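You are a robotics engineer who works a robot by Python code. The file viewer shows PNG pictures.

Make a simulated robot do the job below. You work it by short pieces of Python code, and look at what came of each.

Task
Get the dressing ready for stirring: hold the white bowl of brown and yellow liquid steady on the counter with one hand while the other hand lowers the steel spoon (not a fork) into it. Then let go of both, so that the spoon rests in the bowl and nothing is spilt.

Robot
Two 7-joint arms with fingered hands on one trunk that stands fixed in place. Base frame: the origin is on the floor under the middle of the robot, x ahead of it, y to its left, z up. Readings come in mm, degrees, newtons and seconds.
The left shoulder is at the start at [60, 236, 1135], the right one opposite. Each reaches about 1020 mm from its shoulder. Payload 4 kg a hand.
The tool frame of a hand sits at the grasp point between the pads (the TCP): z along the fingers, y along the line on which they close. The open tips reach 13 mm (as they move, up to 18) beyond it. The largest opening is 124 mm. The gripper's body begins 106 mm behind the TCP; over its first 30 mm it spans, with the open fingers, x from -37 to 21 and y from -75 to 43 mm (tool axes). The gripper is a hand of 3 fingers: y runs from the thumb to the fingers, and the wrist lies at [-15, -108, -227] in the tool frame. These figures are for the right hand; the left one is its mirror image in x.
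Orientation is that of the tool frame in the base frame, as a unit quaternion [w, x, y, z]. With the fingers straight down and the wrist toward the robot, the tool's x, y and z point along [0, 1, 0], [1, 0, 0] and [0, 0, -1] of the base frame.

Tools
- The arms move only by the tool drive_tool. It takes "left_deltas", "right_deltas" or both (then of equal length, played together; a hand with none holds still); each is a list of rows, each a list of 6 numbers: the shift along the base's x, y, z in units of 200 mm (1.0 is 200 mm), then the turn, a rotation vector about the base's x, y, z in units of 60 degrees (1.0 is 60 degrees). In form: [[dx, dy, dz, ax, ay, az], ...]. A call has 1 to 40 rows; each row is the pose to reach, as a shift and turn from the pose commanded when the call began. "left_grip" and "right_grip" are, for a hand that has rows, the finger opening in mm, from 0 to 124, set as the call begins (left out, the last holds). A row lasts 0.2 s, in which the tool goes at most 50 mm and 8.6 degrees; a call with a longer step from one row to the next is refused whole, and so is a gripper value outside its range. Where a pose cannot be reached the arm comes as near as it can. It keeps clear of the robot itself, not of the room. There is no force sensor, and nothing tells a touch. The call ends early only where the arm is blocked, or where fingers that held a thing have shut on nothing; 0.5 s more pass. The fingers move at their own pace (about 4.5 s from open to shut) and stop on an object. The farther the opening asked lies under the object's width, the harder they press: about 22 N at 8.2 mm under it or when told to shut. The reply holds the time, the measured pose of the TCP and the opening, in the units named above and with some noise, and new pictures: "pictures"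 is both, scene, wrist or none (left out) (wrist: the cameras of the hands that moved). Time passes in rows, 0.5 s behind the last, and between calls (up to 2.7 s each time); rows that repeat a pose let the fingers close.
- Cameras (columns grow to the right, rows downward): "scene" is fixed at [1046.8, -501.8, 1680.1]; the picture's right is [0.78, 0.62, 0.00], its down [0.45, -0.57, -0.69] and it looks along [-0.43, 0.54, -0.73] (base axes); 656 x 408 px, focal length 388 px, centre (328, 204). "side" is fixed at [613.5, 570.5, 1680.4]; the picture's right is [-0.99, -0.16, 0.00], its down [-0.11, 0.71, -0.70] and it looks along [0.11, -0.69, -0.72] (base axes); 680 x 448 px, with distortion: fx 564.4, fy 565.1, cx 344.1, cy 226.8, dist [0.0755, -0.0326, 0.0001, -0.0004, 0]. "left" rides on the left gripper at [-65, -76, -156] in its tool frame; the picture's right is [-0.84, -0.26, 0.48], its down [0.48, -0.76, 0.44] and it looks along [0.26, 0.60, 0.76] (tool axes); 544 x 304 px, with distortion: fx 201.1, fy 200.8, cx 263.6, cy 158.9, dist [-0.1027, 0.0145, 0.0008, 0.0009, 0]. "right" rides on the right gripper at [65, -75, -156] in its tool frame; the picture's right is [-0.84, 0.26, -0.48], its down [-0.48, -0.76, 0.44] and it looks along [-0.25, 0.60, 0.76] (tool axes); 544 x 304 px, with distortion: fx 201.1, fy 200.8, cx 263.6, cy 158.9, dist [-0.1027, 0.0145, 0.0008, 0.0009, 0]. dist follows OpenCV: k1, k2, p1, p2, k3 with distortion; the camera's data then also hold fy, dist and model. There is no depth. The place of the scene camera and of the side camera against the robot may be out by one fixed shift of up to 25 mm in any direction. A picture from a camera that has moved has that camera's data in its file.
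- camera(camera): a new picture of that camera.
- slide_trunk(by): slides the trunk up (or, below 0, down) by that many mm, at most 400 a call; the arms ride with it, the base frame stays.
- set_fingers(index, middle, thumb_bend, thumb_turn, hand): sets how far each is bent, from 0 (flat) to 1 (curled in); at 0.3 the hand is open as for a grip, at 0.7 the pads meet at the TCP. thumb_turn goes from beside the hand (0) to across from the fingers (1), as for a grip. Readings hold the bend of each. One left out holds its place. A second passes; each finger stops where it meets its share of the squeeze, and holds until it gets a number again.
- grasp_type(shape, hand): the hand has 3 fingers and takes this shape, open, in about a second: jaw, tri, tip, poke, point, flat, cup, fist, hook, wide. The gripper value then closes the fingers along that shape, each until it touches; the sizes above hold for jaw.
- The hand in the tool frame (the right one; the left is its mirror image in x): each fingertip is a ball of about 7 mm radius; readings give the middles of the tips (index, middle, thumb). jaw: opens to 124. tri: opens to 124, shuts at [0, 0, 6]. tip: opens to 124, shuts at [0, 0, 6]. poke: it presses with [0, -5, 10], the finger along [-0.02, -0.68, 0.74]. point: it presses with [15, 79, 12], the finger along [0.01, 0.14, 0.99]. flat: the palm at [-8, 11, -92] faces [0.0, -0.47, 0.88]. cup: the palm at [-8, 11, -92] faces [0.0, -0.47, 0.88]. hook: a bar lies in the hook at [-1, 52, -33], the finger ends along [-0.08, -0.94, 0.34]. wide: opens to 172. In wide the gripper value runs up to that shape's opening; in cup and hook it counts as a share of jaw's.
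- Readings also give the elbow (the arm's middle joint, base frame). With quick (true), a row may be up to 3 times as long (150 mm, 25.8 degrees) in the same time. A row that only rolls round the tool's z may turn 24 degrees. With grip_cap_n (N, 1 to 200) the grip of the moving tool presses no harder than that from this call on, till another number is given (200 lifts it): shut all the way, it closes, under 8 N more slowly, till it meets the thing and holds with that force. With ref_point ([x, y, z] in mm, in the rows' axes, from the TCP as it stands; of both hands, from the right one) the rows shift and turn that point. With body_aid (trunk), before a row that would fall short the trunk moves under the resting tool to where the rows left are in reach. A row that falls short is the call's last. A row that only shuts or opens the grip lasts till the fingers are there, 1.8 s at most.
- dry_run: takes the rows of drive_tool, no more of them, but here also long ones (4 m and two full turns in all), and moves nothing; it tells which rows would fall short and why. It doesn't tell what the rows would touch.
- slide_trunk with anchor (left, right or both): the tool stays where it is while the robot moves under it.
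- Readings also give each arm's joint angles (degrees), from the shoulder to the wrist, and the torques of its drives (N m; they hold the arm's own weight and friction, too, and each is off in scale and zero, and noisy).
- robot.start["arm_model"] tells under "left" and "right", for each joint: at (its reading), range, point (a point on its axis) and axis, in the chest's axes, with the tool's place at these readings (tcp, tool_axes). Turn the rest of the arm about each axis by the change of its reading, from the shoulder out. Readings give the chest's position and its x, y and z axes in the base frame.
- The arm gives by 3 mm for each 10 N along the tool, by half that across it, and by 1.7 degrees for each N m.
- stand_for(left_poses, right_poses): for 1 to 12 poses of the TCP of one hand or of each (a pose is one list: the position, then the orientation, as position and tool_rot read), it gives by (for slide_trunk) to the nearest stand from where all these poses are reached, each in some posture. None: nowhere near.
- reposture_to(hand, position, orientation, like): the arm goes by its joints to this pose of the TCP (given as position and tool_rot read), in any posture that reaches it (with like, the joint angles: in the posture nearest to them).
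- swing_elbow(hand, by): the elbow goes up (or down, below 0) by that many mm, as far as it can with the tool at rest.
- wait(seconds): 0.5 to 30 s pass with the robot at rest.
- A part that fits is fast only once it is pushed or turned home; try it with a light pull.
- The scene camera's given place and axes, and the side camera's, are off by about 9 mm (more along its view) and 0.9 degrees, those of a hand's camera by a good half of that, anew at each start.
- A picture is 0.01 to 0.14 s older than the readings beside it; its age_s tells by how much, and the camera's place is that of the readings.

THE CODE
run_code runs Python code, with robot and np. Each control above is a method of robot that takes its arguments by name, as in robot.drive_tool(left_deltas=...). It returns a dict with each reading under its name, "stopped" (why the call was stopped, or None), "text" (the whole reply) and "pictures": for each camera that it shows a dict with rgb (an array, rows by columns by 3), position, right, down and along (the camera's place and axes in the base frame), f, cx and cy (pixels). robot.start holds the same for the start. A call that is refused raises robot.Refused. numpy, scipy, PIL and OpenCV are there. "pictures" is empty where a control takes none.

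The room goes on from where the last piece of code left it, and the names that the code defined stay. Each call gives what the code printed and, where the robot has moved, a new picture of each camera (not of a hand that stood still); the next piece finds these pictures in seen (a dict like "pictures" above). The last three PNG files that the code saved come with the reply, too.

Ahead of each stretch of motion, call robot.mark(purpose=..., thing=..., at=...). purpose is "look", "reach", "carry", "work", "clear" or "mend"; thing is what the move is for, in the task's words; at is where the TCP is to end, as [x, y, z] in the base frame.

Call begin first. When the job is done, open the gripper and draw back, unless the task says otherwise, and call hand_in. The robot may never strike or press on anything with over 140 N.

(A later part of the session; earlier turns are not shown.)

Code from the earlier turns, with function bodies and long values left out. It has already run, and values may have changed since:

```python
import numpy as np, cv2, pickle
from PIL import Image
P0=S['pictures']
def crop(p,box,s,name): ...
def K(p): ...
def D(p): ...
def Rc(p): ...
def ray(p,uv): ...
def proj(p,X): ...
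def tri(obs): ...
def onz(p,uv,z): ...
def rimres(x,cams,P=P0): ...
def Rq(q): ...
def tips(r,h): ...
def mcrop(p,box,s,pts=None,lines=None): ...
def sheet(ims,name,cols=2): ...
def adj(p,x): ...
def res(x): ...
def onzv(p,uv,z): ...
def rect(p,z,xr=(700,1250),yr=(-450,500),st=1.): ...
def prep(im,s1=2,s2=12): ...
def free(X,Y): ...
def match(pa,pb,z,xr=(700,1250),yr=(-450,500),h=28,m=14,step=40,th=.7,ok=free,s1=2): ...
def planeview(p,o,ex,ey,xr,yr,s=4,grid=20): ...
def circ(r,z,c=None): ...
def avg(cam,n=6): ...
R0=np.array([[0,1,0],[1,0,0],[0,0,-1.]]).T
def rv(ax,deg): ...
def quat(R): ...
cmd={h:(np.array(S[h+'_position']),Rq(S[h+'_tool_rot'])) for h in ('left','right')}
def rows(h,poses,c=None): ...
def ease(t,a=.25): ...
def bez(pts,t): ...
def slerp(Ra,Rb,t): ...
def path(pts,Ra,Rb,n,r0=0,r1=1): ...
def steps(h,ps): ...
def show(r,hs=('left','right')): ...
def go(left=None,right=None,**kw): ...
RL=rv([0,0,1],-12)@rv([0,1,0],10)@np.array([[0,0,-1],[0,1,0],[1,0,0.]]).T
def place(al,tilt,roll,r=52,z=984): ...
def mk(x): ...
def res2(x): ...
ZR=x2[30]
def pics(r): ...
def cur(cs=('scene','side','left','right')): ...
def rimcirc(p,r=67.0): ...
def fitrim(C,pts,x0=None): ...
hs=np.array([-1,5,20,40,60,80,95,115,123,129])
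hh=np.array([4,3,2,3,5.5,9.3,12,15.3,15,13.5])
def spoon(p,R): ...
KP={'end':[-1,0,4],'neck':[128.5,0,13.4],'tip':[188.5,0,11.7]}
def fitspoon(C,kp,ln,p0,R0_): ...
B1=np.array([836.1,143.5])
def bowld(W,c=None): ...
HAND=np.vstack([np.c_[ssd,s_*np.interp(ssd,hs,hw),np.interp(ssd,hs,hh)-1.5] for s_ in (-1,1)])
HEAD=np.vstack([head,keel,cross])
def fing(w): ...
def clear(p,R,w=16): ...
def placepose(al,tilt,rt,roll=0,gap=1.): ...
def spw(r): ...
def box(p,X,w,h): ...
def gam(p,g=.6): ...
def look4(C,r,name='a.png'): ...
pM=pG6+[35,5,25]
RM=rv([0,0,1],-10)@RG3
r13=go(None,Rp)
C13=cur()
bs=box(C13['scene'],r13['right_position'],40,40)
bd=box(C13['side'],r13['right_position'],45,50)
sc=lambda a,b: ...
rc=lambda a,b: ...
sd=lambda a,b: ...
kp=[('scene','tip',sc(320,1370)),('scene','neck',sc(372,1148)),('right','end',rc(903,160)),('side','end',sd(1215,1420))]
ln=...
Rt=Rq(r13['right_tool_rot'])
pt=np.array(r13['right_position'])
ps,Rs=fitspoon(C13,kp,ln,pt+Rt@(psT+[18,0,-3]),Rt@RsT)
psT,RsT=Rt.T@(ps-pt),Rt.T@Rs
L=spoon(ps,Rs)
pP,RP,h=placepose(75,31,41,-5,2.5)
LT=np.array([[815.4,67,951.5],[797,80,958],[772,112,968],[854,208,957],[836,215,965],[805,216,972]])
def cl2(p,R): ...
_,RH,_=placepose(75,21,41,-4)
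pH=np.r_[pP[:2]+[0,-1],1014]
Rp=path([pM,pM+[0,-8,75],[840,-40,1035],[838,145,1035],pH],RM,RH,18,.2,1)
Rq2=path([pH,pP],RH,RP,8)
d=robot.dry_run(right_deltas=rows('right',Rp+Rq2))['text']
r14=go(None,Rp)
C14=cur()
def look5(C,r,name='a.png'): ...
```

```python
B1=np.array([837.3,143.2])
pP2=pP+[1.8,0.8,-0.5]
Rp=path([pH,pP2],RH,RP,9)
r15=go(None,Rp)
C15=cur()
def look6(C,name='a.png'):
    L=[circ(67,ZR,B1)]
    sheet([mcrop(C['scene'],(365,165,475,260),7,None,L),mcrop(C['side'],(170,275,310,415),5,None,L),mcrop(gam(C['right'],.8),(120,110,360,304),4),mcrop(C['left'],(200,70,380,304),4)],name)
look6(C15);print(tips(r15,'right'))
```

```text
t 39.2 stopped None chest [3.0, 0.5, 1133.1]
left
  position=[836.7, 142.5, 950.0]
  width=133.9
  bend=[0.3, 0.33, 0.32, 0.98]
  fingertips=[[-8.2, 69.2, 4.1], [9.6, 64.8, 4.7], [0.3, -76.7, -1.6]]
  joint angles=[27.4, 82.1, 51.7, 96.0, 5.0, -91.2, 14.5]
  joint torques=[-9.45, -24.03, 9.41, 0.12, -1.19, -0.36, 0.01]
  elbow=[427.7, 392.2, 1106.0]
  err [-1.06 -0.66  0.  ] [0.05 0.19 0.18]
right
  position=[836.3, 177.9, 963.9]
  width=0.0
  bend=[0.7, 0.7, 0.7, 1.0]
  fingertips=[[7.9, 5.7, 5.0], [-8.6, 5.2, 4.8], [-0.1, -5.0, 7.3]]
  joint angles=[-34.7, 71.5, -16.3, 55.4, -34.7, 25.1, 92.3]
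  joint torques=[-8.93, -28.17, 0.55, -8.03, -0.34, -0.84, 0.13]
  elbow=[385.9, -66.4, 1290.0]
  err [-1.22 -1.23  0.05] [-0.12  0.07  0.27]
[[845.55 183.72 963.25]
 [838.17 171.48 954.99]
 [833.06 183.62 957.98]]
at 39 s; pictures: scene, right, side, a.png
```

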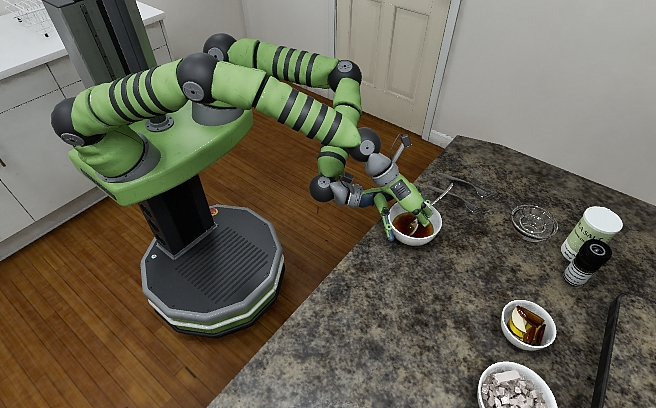

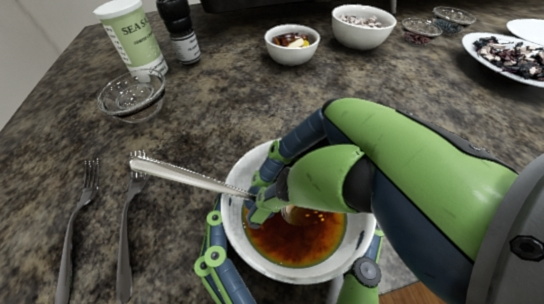

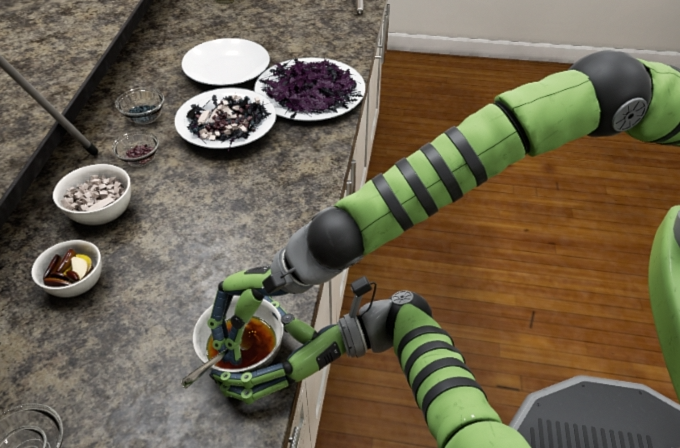

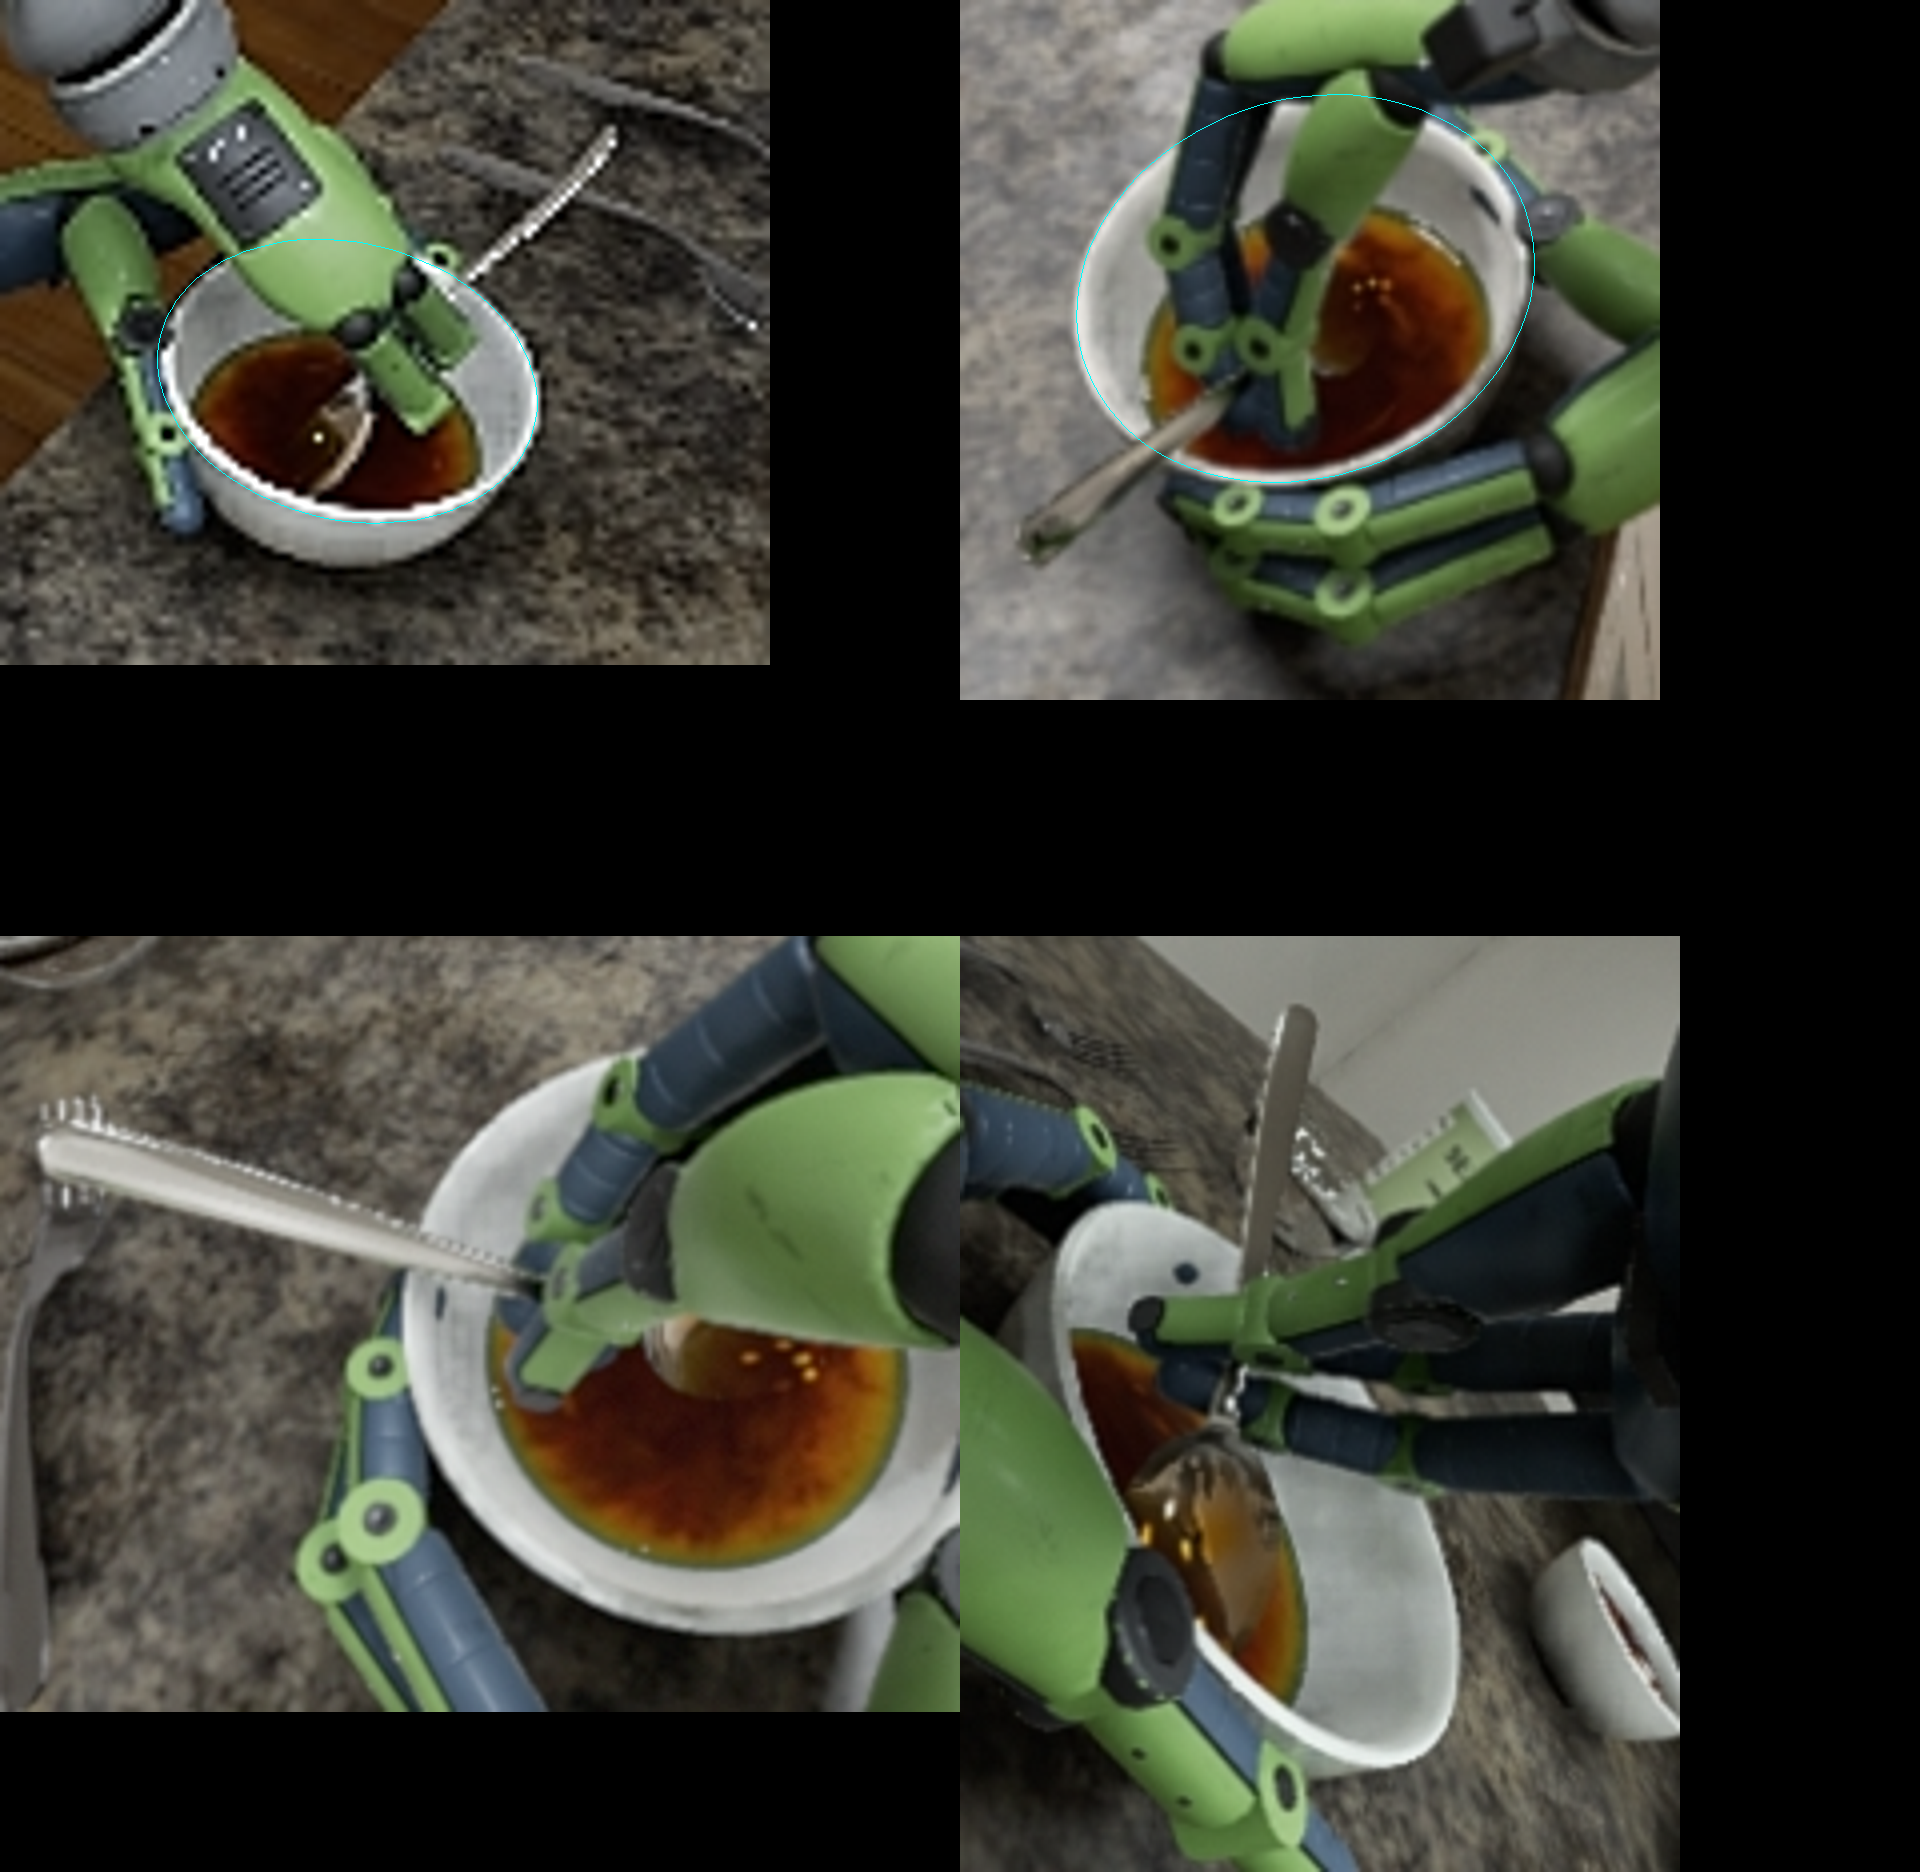

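```python
pO=pP2-5*RP[:,1]
print(clear(pO,RP,28),clear(pP2,RP,16))
robot.mark(purpose="clear",thing="steel spoon",at=[float(a) for a in pO])
r16=go(None,path([pP2,pO],RP,RP,6),right_grip=28)
C16=cur();look6(C16);print(tips(r16,'right'))
```

```text
(np.float64(3.510754674461662), np.float64(5.704129156396875), np.float64(-2.998374747190808), np.float64(34.81307973931655)) (np.float64(2.905793062957483), np.float64(5.82591811425502), np.float64(4.1003654191449534), np.float64(34.887786792068255))
t 41.9 stopped None chest [3.0, 0.4, 1133.1]
left
  position=[834.7, 145.2, 950.8]
  width=134.2
  bend=[0.3, 0.32, 0.32, 0.98]
  fingertips=[[-8.2, 69.2, 4.1], [9.6, 64.8, 4.7], [0.3, -76.7, -1.6]]
  joint angles=[27.5, 82.1, 51.8, 96.2, 5.1, -91.6, 14.6]
  joint torques=[-11.99, -23.3, 10.4, 0.43, -1.66, 0.8, -0.09]
  elbow=[427.7, 394.6, 1106.4]
  err [-3.06  2.04  0.8 ] [-0.1   0.12  0.52]
right
  position=[835.0, 178.3, 963.6]
  width=27.2
  bend=[0.61, 0.61, 0.62, 1.0]
  fingertips=[[8.0, 21.2, 5.0], [-8.9, 20.4, 4.7], [-0.5, -20.0, 7.9]]
  joint angles=[-35.3, 71.2, -17.0, 56.4, -34.8, 24.7, 93.0]
  joint torques=[-13.23, -26.07, 4.03, -7.32, 0.28, -1.04, 0.06]
  elbow=[382.3, -64.5, 1294.8]
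  err [ 1.93 -3.08 -0.62] [-0.28  0.02 -0.02]
[[858.11 177.16 961.86]
 [850.22 164.72 953.54]
 [818.39 190.78 958.04]]
at 42 s; pictures: scene, right, side, a.png
```

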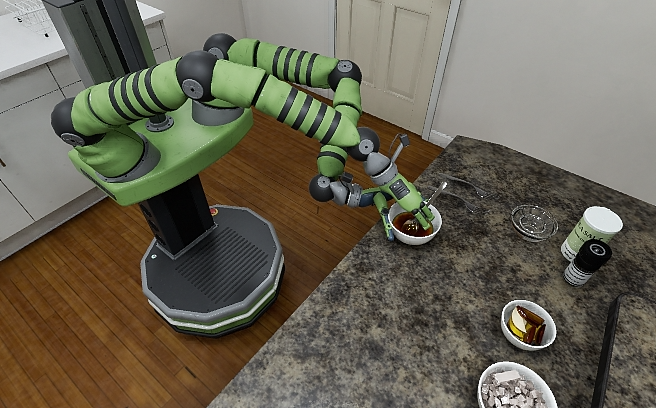

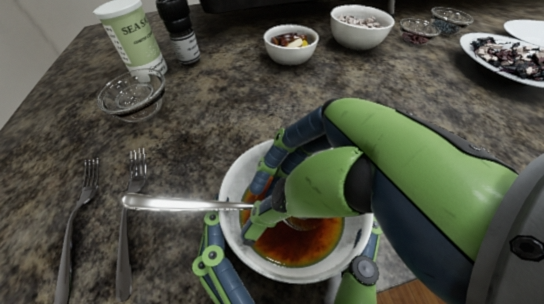

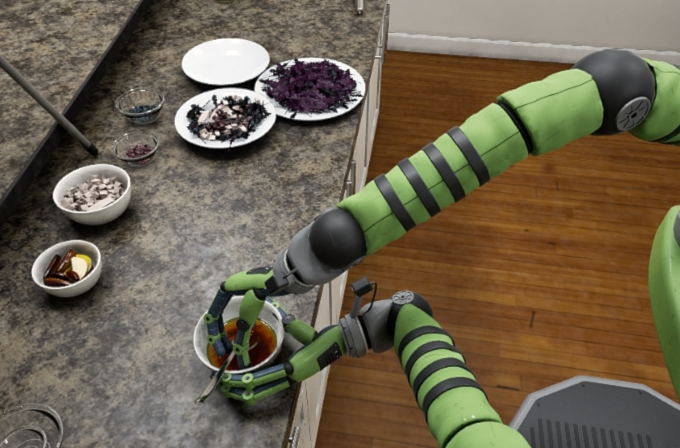

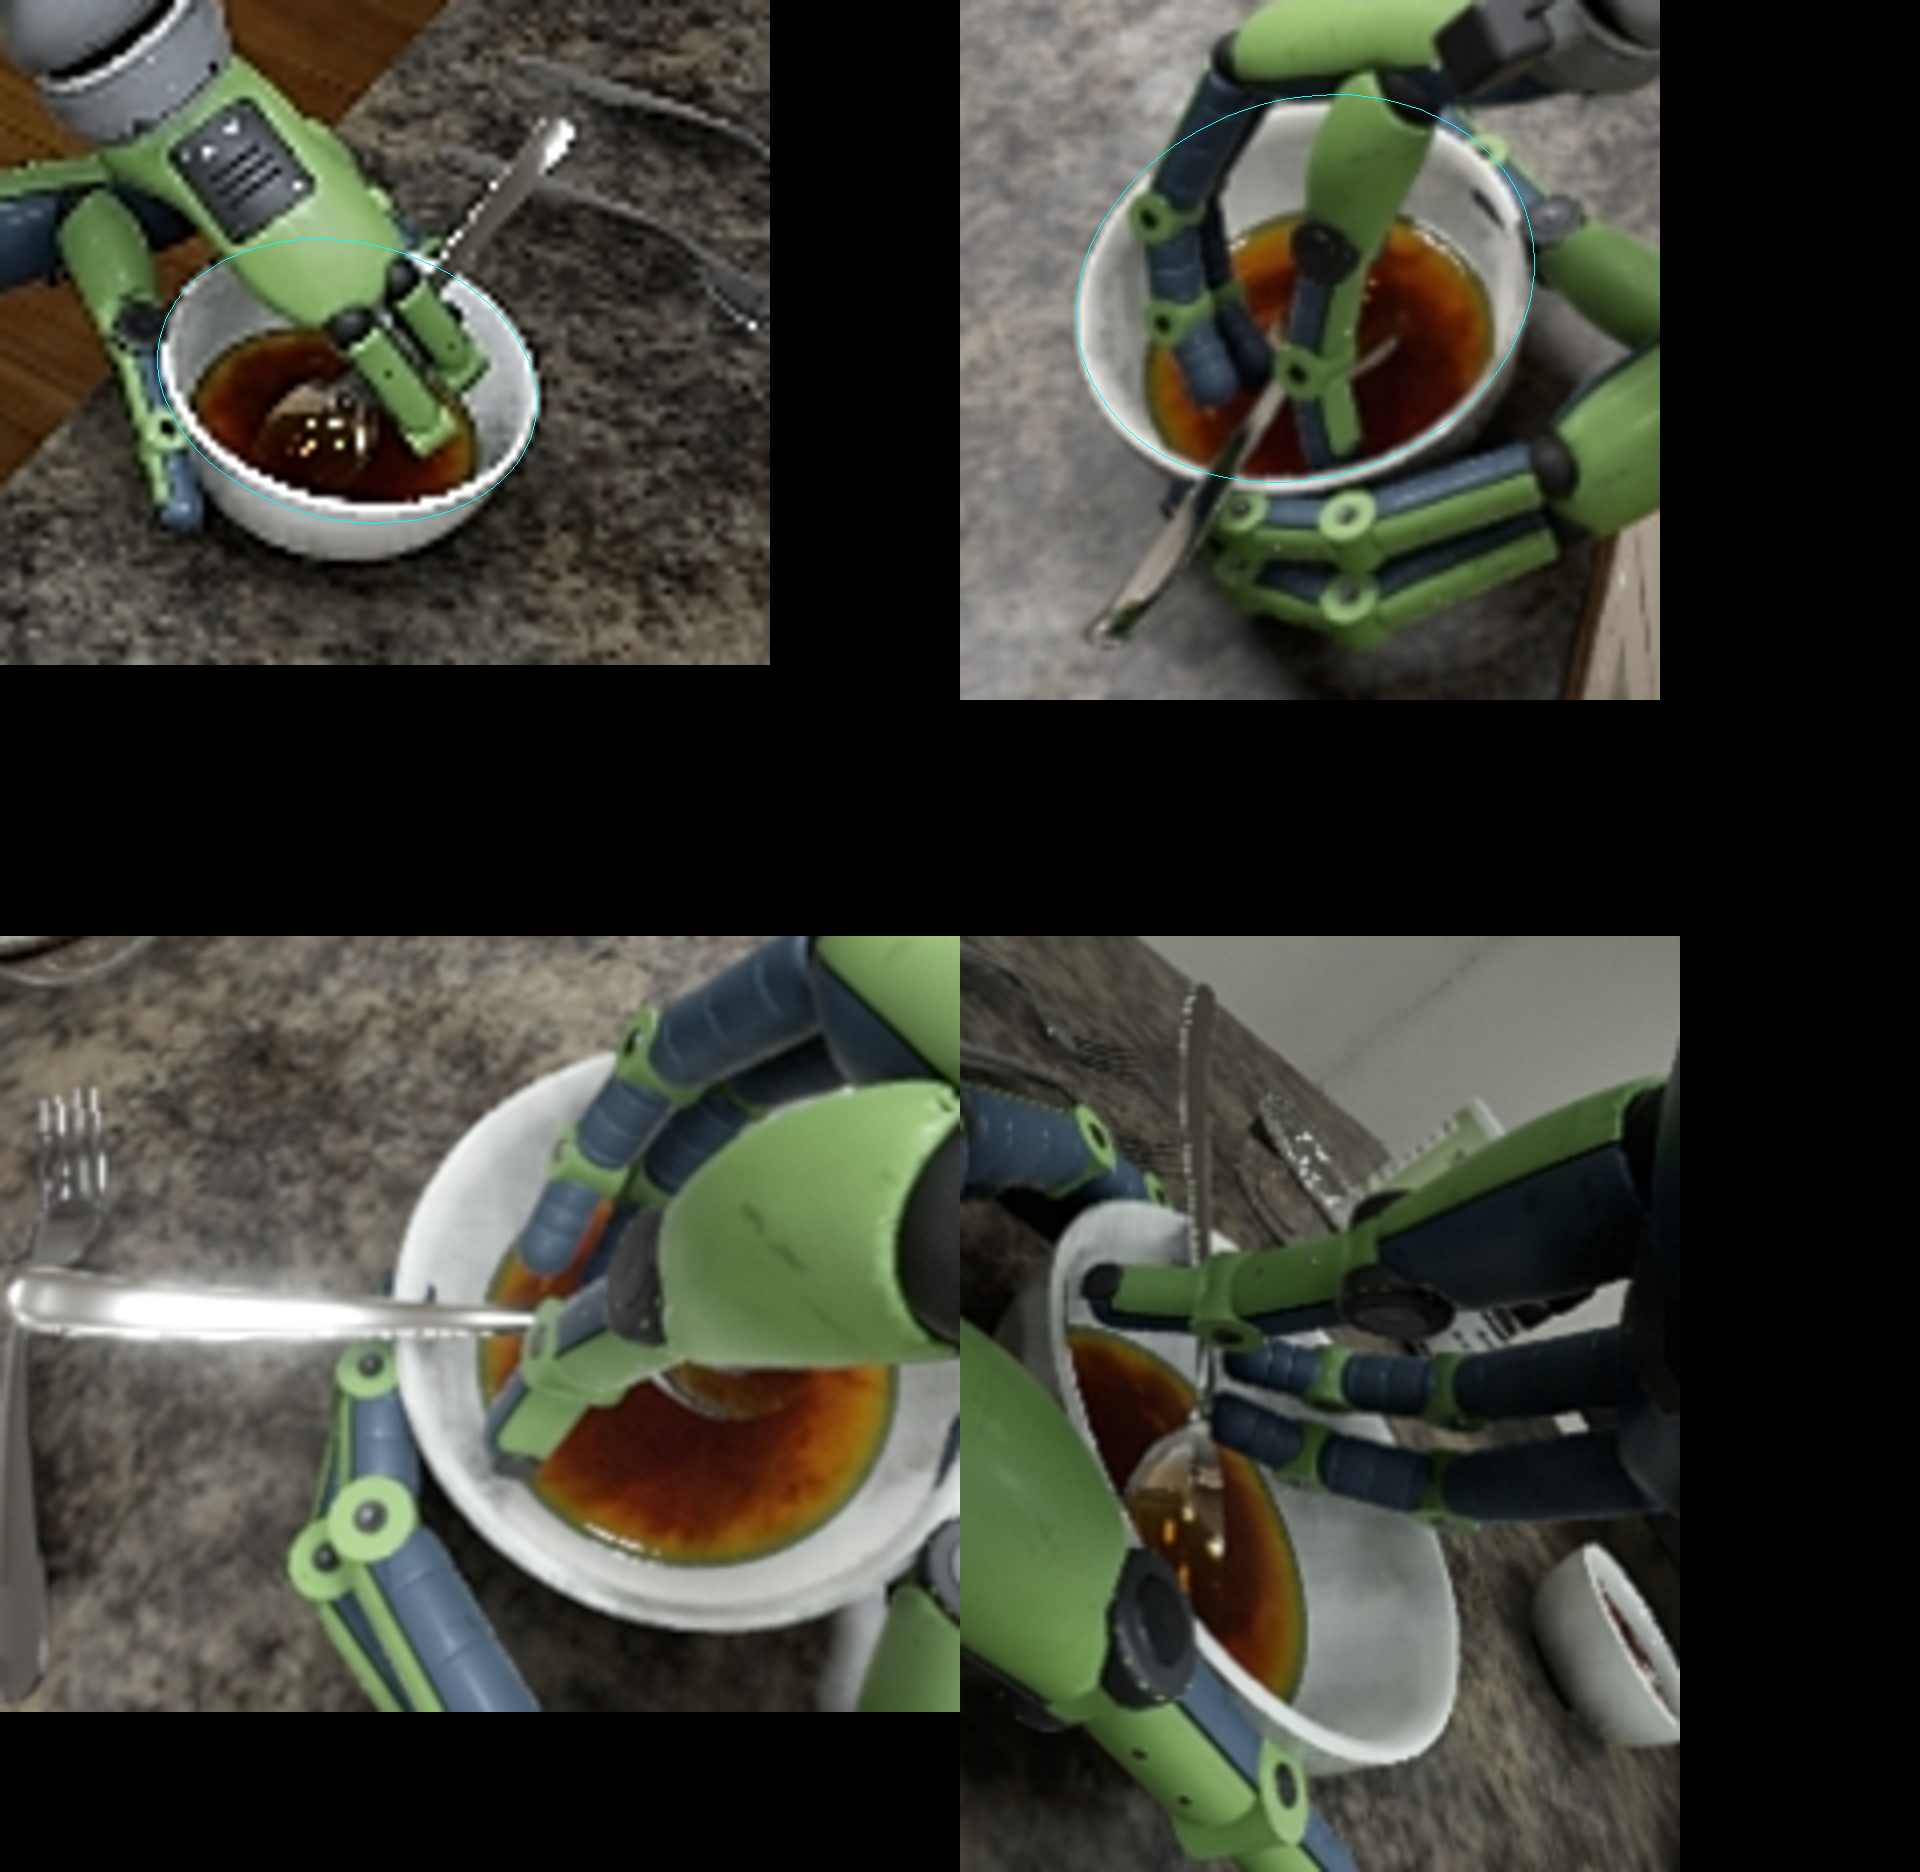

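```python
sc=lambda a,b:np.array([365+a/7,165+b/7]);sd=lambda a,b:np.array([170+(a-960)/5,275+b/5]);rc=lambda a,b:np.array([120+a/4,110+(b-936)/4]);lf=lambda a,b:np.array([200+(a-960)/4,70+(b-936)/4])
kp=[('scene','end',sc(570,120)),('side','end',sd(1093,643)),('right','end',rc(6,1295)),('left','end',lf(1202,984)),('left','neck',lf(1200,1425))]
ln=[('right','h',rc(300,1315)),('right','h',rc(510,1320)),('side','h',sd(1270,405)),('side','h',sd(1200,510)),('scene','h',sc(470,232)),('scene','h',sc(392,318)),('left','h',lf(1200,1200)),('left','h',lf(1205,1370)),('left','r',lf(1140,1465)),('left','r',lf(1224,1480)),('right','r',rc(720,1417)),('scene','r',sc(378,430)),('scene','r',sc(290,390))]
ps,Rs=fitspoon(C16,kp,ln,*spw(r16))
print(Rs,{k:ps+Rs@a for k,a in KP.items()})
SW=ps+np.vstack([HAND,HAND+[0,0,3],HEAD])@Rs.T
Rt=Rq(r16['right_tool_rot']);pt=np.array(r16['right_position'])
print([(s_,Rt.T@(ps+Rs@[s_,0,np.interp(s_,hs,hh)]-pt)) for s_ in (90,100,110,120,128)])
pU=np.array([826,135,1045.])
Rp=path([pO,pO+[8,-10,4],pO+[6,-10,45],pU],RP,RP,8)
for p,R in Rp:
    F=p+[-1,-1,0]+fing(27)@R.T;print(p,np.linalg.norm(F[:,None]-SW[None],axis=2).min()-7.5,bowld(F).min()-8)
```

```text
res [-0.21  0.07  0.6   0.97 -2.41 -1.12  1.78  1.8  -1.21  1.7  -1.26 -1.57 -0.41 -0.55  1.32  1.55 -0.89  0.14  1.62 -1.4   0.21  0.96  0.58]
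[[-0.1   0.99 -0.11]
 [-0.88 -0.14 -0.46]
 [-0.47  0.05  0.88]] {'end': array([ 849.63,  277.61, 1005.04]), 'neck': array([835.68, 159.72, 952.44]), 'tip': array([829.88, 107.89, 922.73])}
[(90, array([16.69, -3.43,  4.52])), (100, array([7.4 , 0.06, 2.39])), (110, array([-1.89,  3.54,  0.34])), (120, array([-11.25,   6.98,  -0.7 ])), (128, array([-18.84,   9.64,   0.33]))]
[834.02 180.18 964.91] 1.5457671106825863 -0.5324041139559856
[836.23 177.   969.11] 3.825892609029074 4.171574060190823
[837.7  173.   978.99] 9.830312008605102 9.996680063073857
[837.44 168.08 992.7 ] 19.485486189511768 19.364675813453275
[ 835.42  160.97 1009.05] 35.845051940639905 34.198395616134505
[ 831.62  150.37 1026.87] 55.93957824212696 50.80662893023002
[ 827.58  139.36 1040.5 ] 72.62176755464534 59.361919176142536
[ 826.  135. 1045.] 78.41249716614303 62.13943218163982
at 42 s; pictures: none, as the robot has not moved
```

```python
Rp=path([pO,pO+[11,-6,5],pO+[7,-8,48],pU],RP,RP,9)
for p,R in Rp[:4]:
    F=p+[-1,-1,0]+fing(27)@R.T;print(p,np.linalg.norm(F[:,None]-SW[None],axis=2).min()-7.5,bowld(F).min()-8)
d=robot.dry_run(right_deltas=rows('right',Rp))['text'];print(d)
assert d.startswith('every')
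robot.mark(purpose="clear",thing="steel spoon",at=[float(a) for a in pU])
r17=go(None,Rp)
C17=cur();look6(C17)
```

```text
[834.11 180.8  964.84] 1.644837427310458 -1.0609250740505
[836.65 179.13 968.07] 4.2680084618604734 2.2056798105302224
[838.87 176.44 976.15] 7.710310370626097 6.7859315901290955
[839.34 172.77 987.57] 13.539052318974935 13.62928539716009
every row is in reach
right fingertips at the last pose, as now bent (base frame): [[848.0, 133.0, 1043.0], [841.0, 120.0, 1035.0], [809.0, 147.0, 1040.0]]
t 44.2 stopped None chest [2.8, 0.3, 1133.1]
left
  position=[835.3, 142.5, 950.7]
  width=134.1
  bend=[0.3, 0.33, 0.32, 0.98]
  fingertips=[[-8.2, 69.2, 4.1], [9.6, 64.8, 4.7], [0.3, -76.7, -1.6]]
  joint angles=[27.4, 82.1, 51.7, 96.0, 5.0, -91.2, 14.5]
  joint torques=[-9.87, -24.13, 9.92, 0.25, -1.28, -0.15, -0.05]
  elbow=[426.5, 392.7, 1107.6]
  err [-2.46 -0.66  0.7 ] [0.05 0.19 0.18]
right
  position=[823.7, 135.4, 1043.9]
  width=28.3
  bend=[0.61, 0.61, 0.61, 1.0]
  fingertips=[[8.0, 21.2, 5.0], [-8.9, 20.4, 4.7], [-0.2, -22.4, 8.1]]
  joint angles=[-34.7, 60.1, -15.3, 64.0, -33.9, 26.7, 87.9]
  joint torques=[-8.64, -26.37, 1.27, -7.9, -0.34, -0.72, 0.05]
  elbow=[365.7, -103.9, 1357.1]
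  err [-2.3  0.4 -1.1] [-0.13 -0.06  0.13]
at 44 s; pictures: scene, right, side, a.png
```

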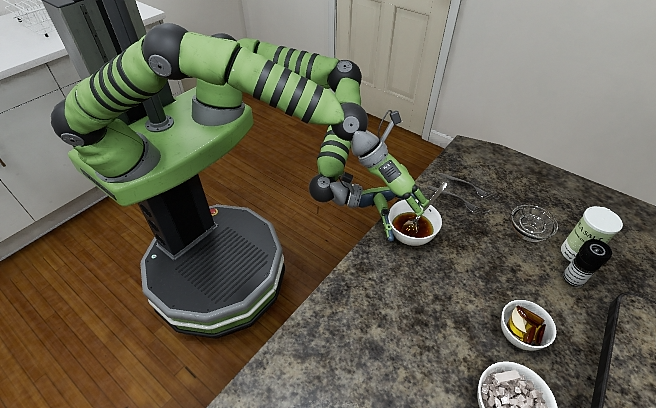

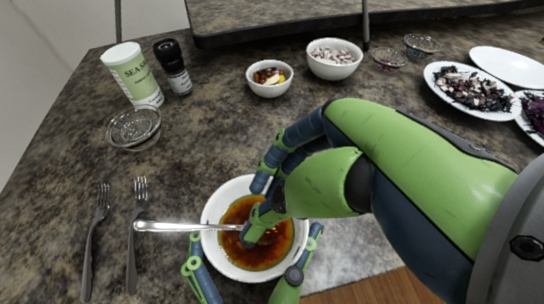

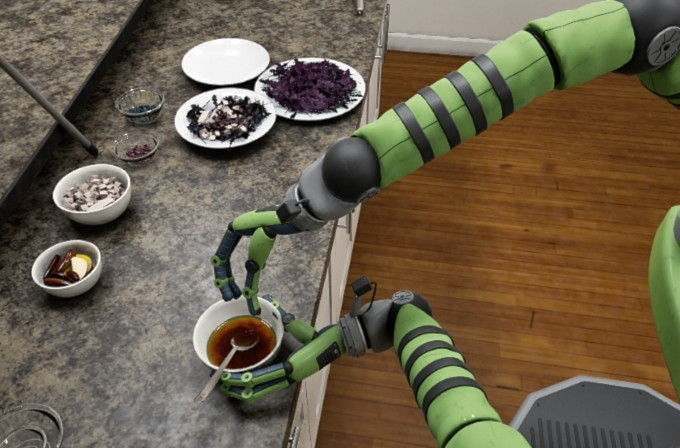

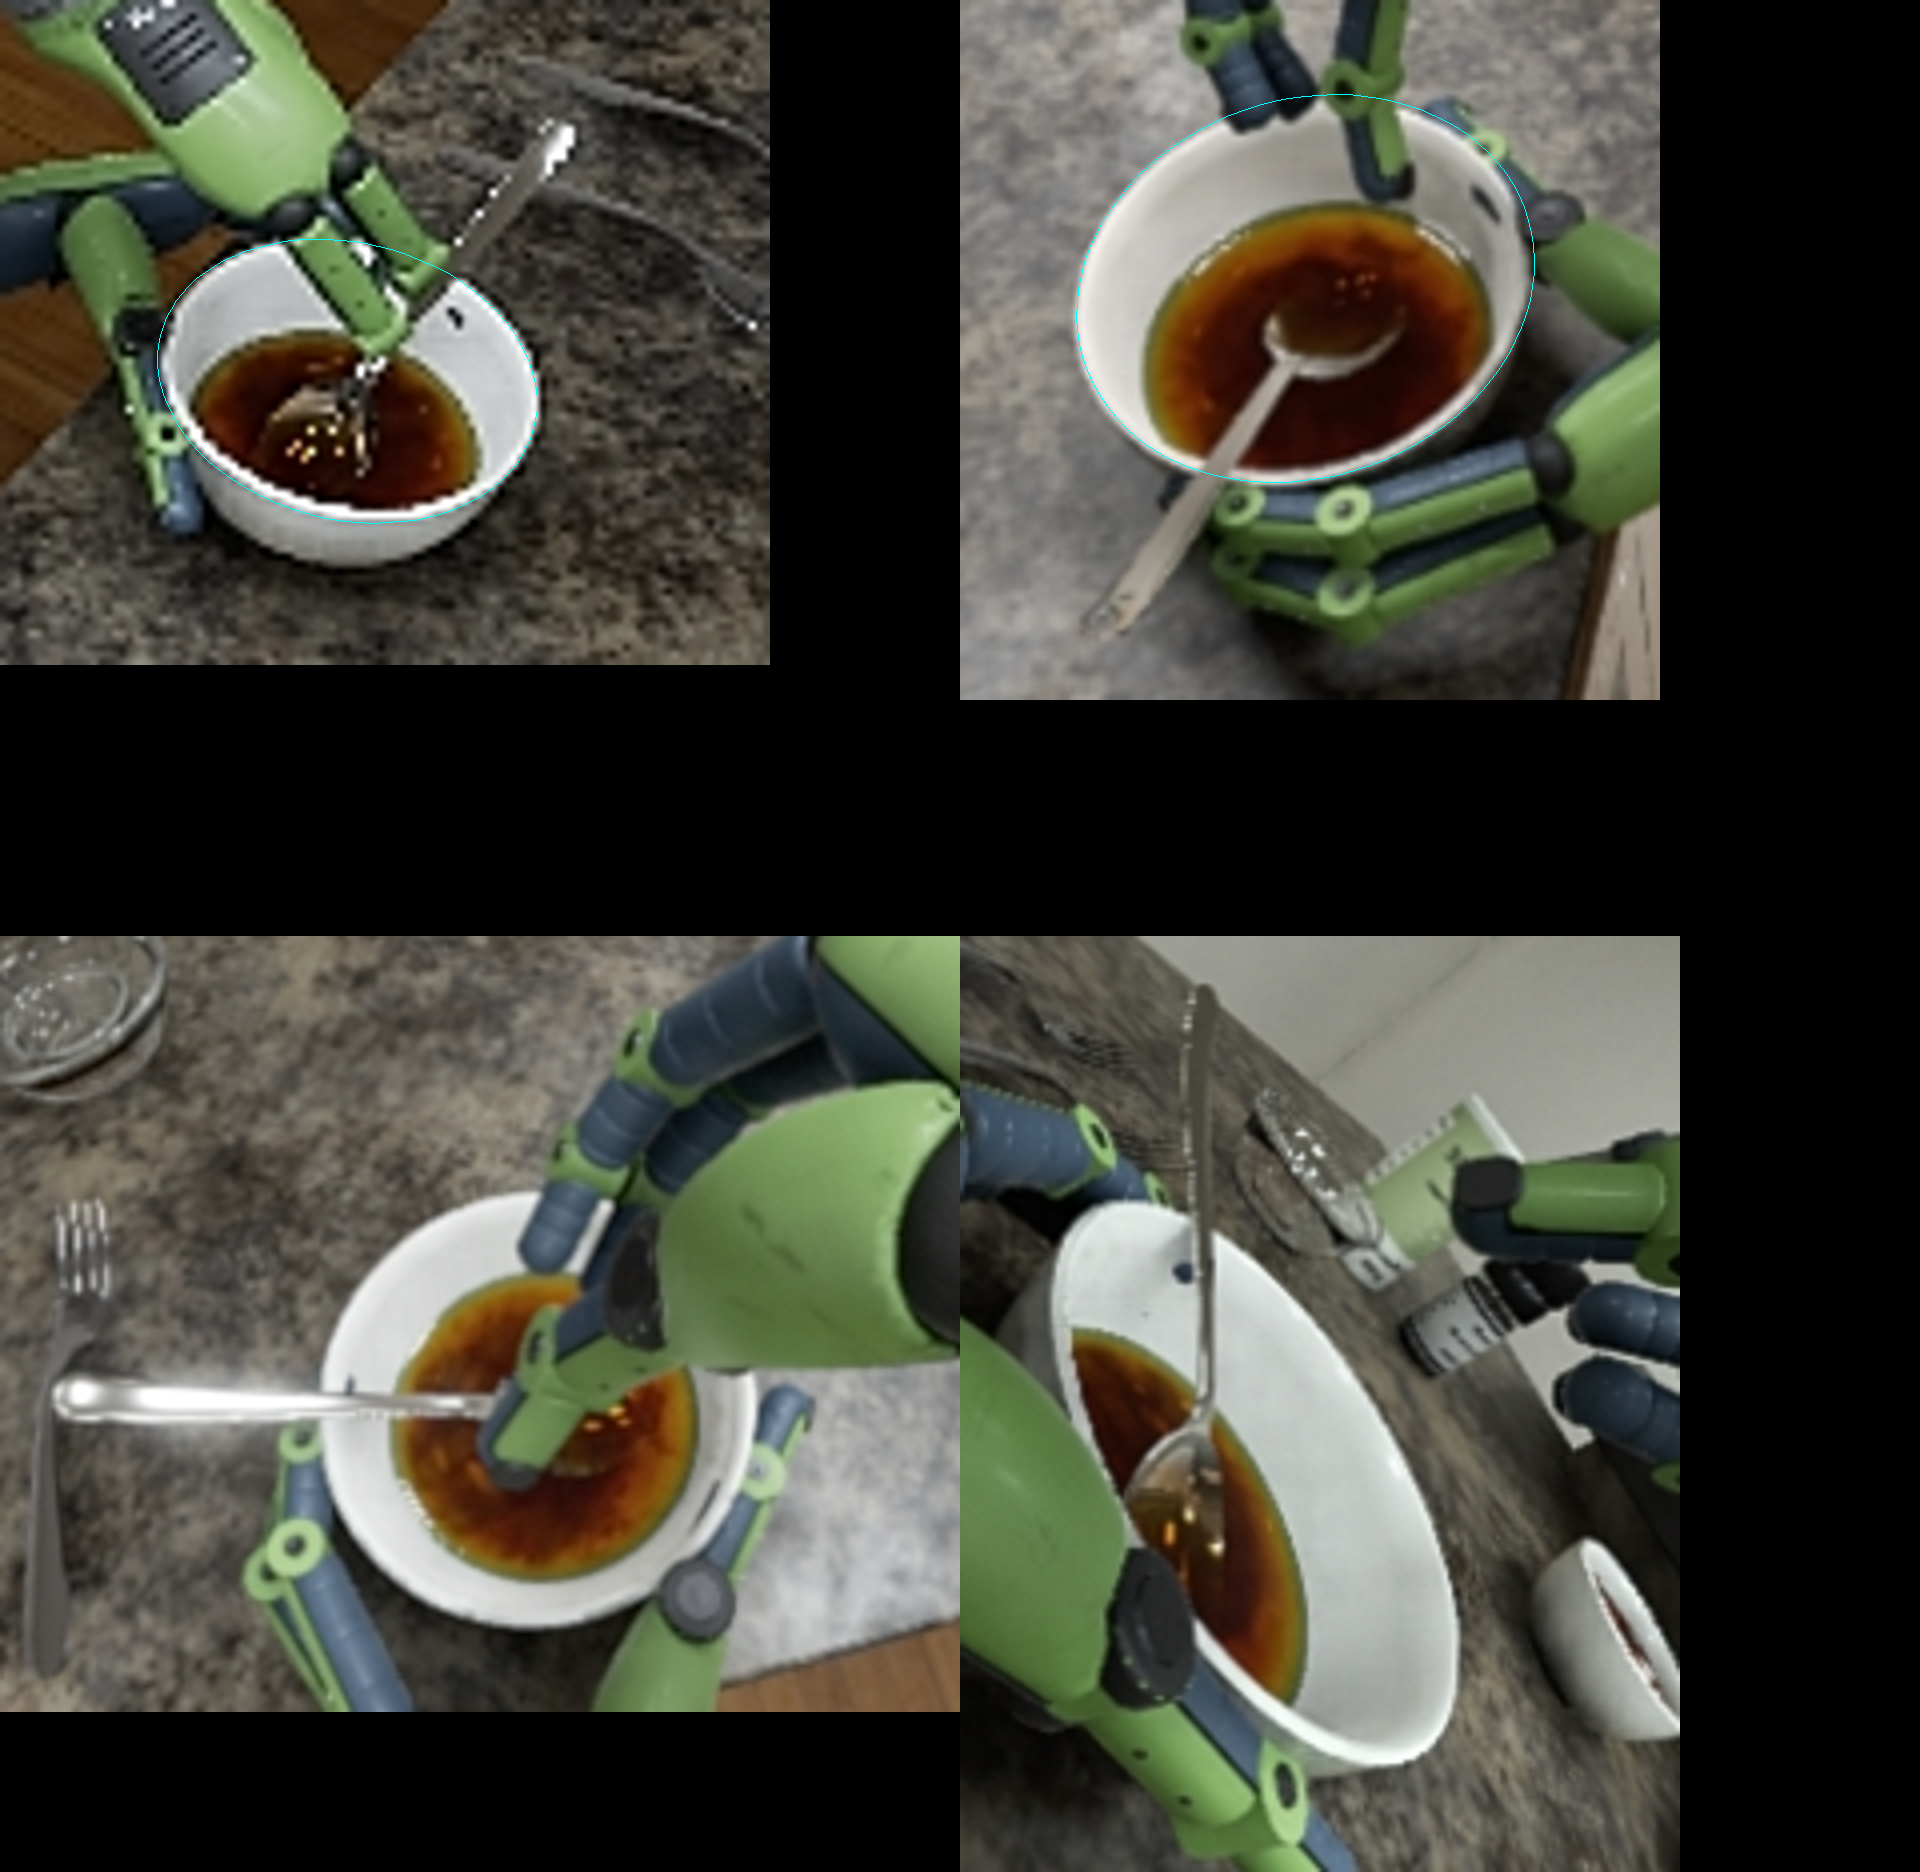

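```python
pl=cmd['left'][0]
pLe=pl-150*RL[:,2]-5*RL[:,1]+[0,0,20]
Lp=[(pl,RL)]*7+path([pl,pl-22*RL[:,2]-8*RL[:,1],pl-80*RL[:,2]-6*RL[:,1],pLe],RL,RL,12)
pRe=np.array([730,-130,1140.]);RRe=slerp(RP,R0,.7)
Rp=path([pU,[812,70,1110],pRe],RP,RRe,19)
print(steps('left',Lp),steps('right',Rp))
d=robot.dry_run(left_deltas=rows('left',Lp),right_deltas=rows('right',Rp))['text'];print(d)
assert d.startswith('every')
robot.mark(purpose="clear",thing="white bowl (left hand) and steel spoon (right hand)",at=[float(a) for a in pLe])
r18=go(Lp,Rp,left_grip=172,right_grip=124)
C18=cur()
sheet([mcrop(C18['scene'],(365,160,500,260),6,None,[circ(67,ZR,B1)]),mcrop(C18['side'],(170,275,310,415),5,None,[circ(67,ZR,B1)])],'a.png')
sheet([Image.fromarray(cv2.absdiff(C18[c]['rgb'],P0[c]['rgb'])) for c in ('scene','side')],'b.png')
```

```text
(np.float64(22.214921001681937), np.float64(0.0)) (np.float64(26.24019724477819), np.float64(2.0545440035470057))
every row is in reach
left fingertips at the last pose, as now bent (base frame): [[710.0, 234.0, 1004.0], [707.0, 231.0, 987.0], [673.0, 93.0, 998.0]]
right fingertips at the last pose, as now bent (base frame): [[751.0, -126.0, 1137.0], [749.0, -142.0, 1134.0], [708.0, -127.0, 1132.0]]
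t 49.1 stopped None chest [2.8, 0.8, 1134.4]
left
  position=[690.3, 168.6, 996.5]
  width=171.9
  bend=[0.18, 0.19, 0.43, 0.96]
  fingertips=[[-8.3, 92.2, -12.7], [8.8, 92.4, -12.0], [0.1, -91.4, -15.2]]
  joint angles=[36.2, 73.9, 53.8, 126.0, 6.8, -109.1, 16.7]
  joint torques=[-7.92, -19.96, 8.82, 0.53, -1.1, -0.37, -0.08]
  elbow=[391.5, 455.5, 1149.0]
  err [-1.93 -0.38  0.45] [-0.04  0.2   0.11]
right
  position=[730.5, -131.7, 1140.0]
  width=118.8
  bend=[0.3, 0.3, 0.24, 0.98]
  fingertips=[[7.9, 68.4, 4.8], [-9.1, 69.0, 4.7], [0.4, -69.1, 2.5]]
  joint angles=[-18.2, 28.5, -5.3, 89.7, -38.7, 32.2, 46.4]
  joint torques=[-7.01, -17.52, 3.85, -8.1, -0.25, -0.69, 0.14]
  elbow=[273.8, -287.0, 1466.4]
  err [ 0.5 -1.7  0. ] [-0.05 -0.19  0.06]
at 49 s; pictures: scene, right, left, side, a.png, b.png
```

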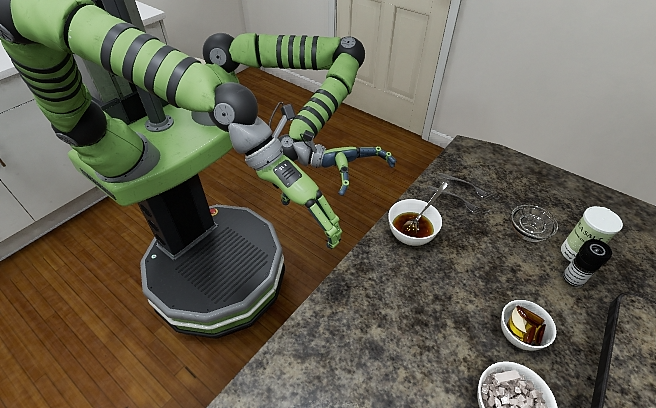

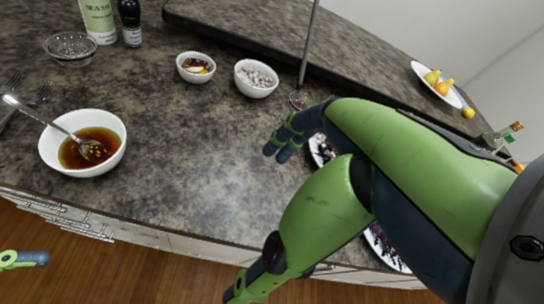

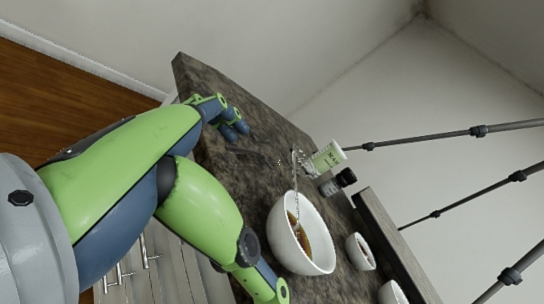

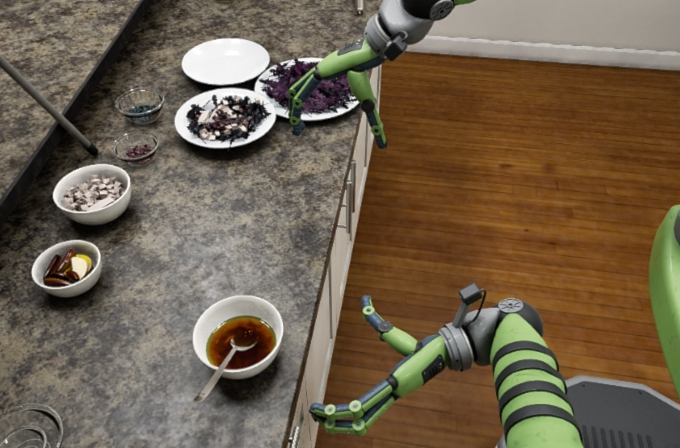

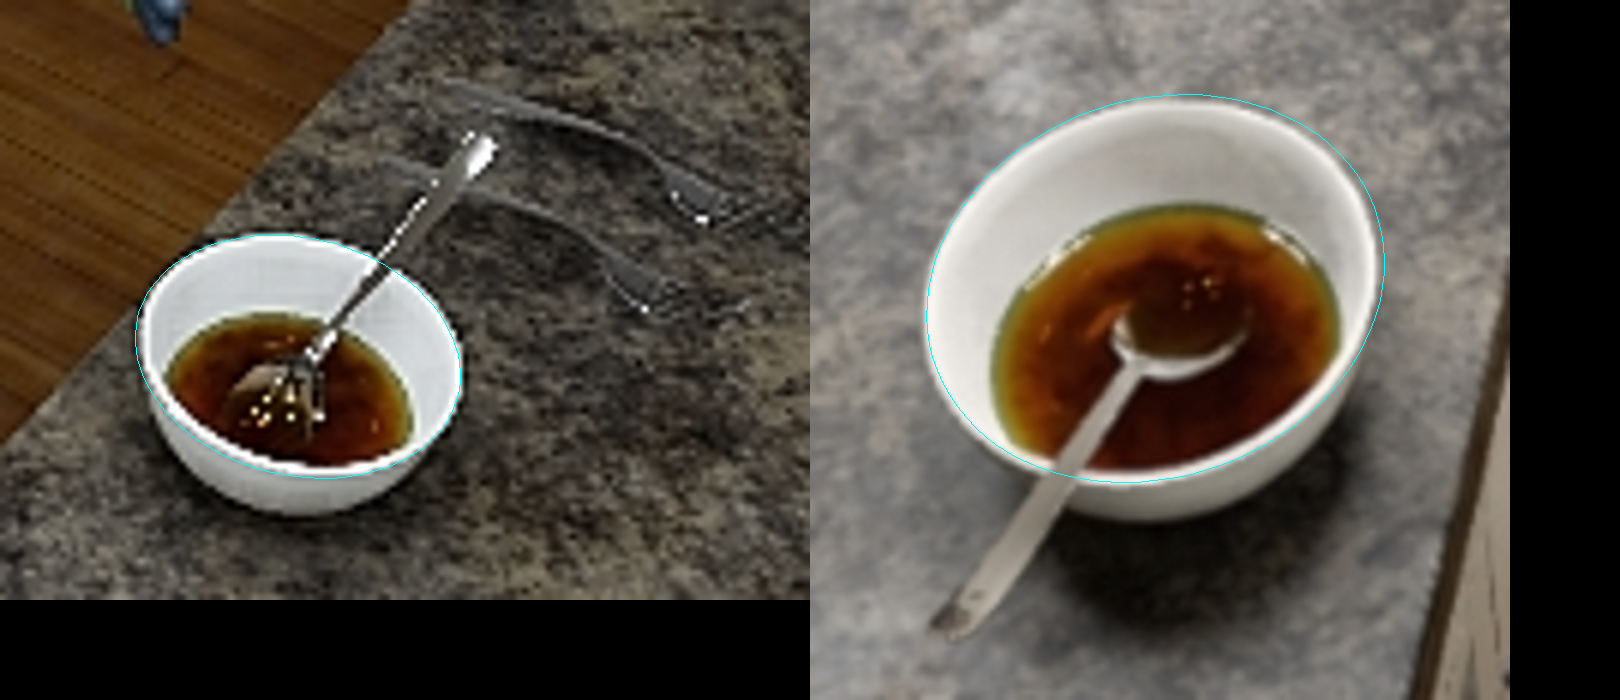

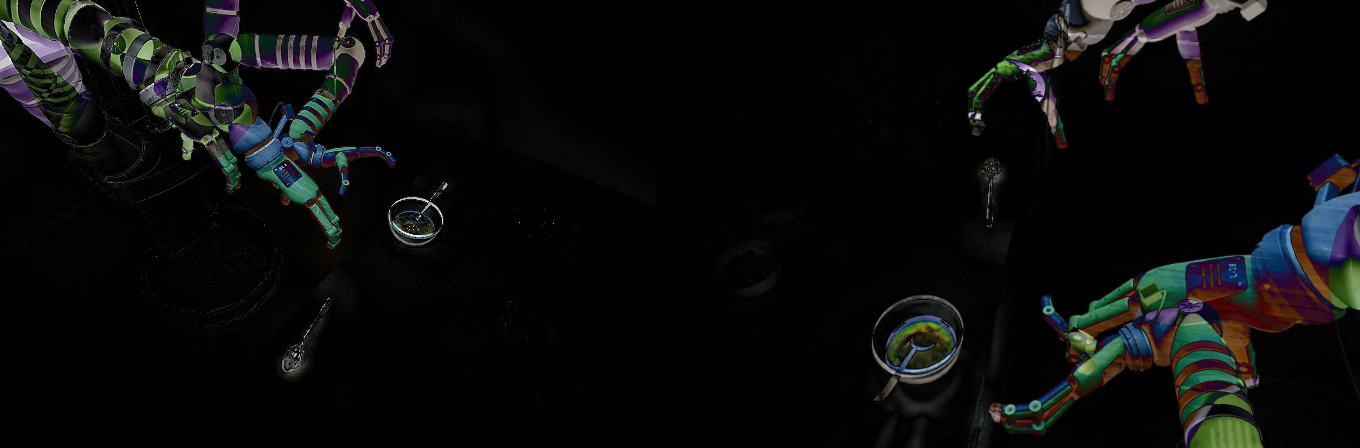

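Request:
hand_in()

```text
Handed in.
```

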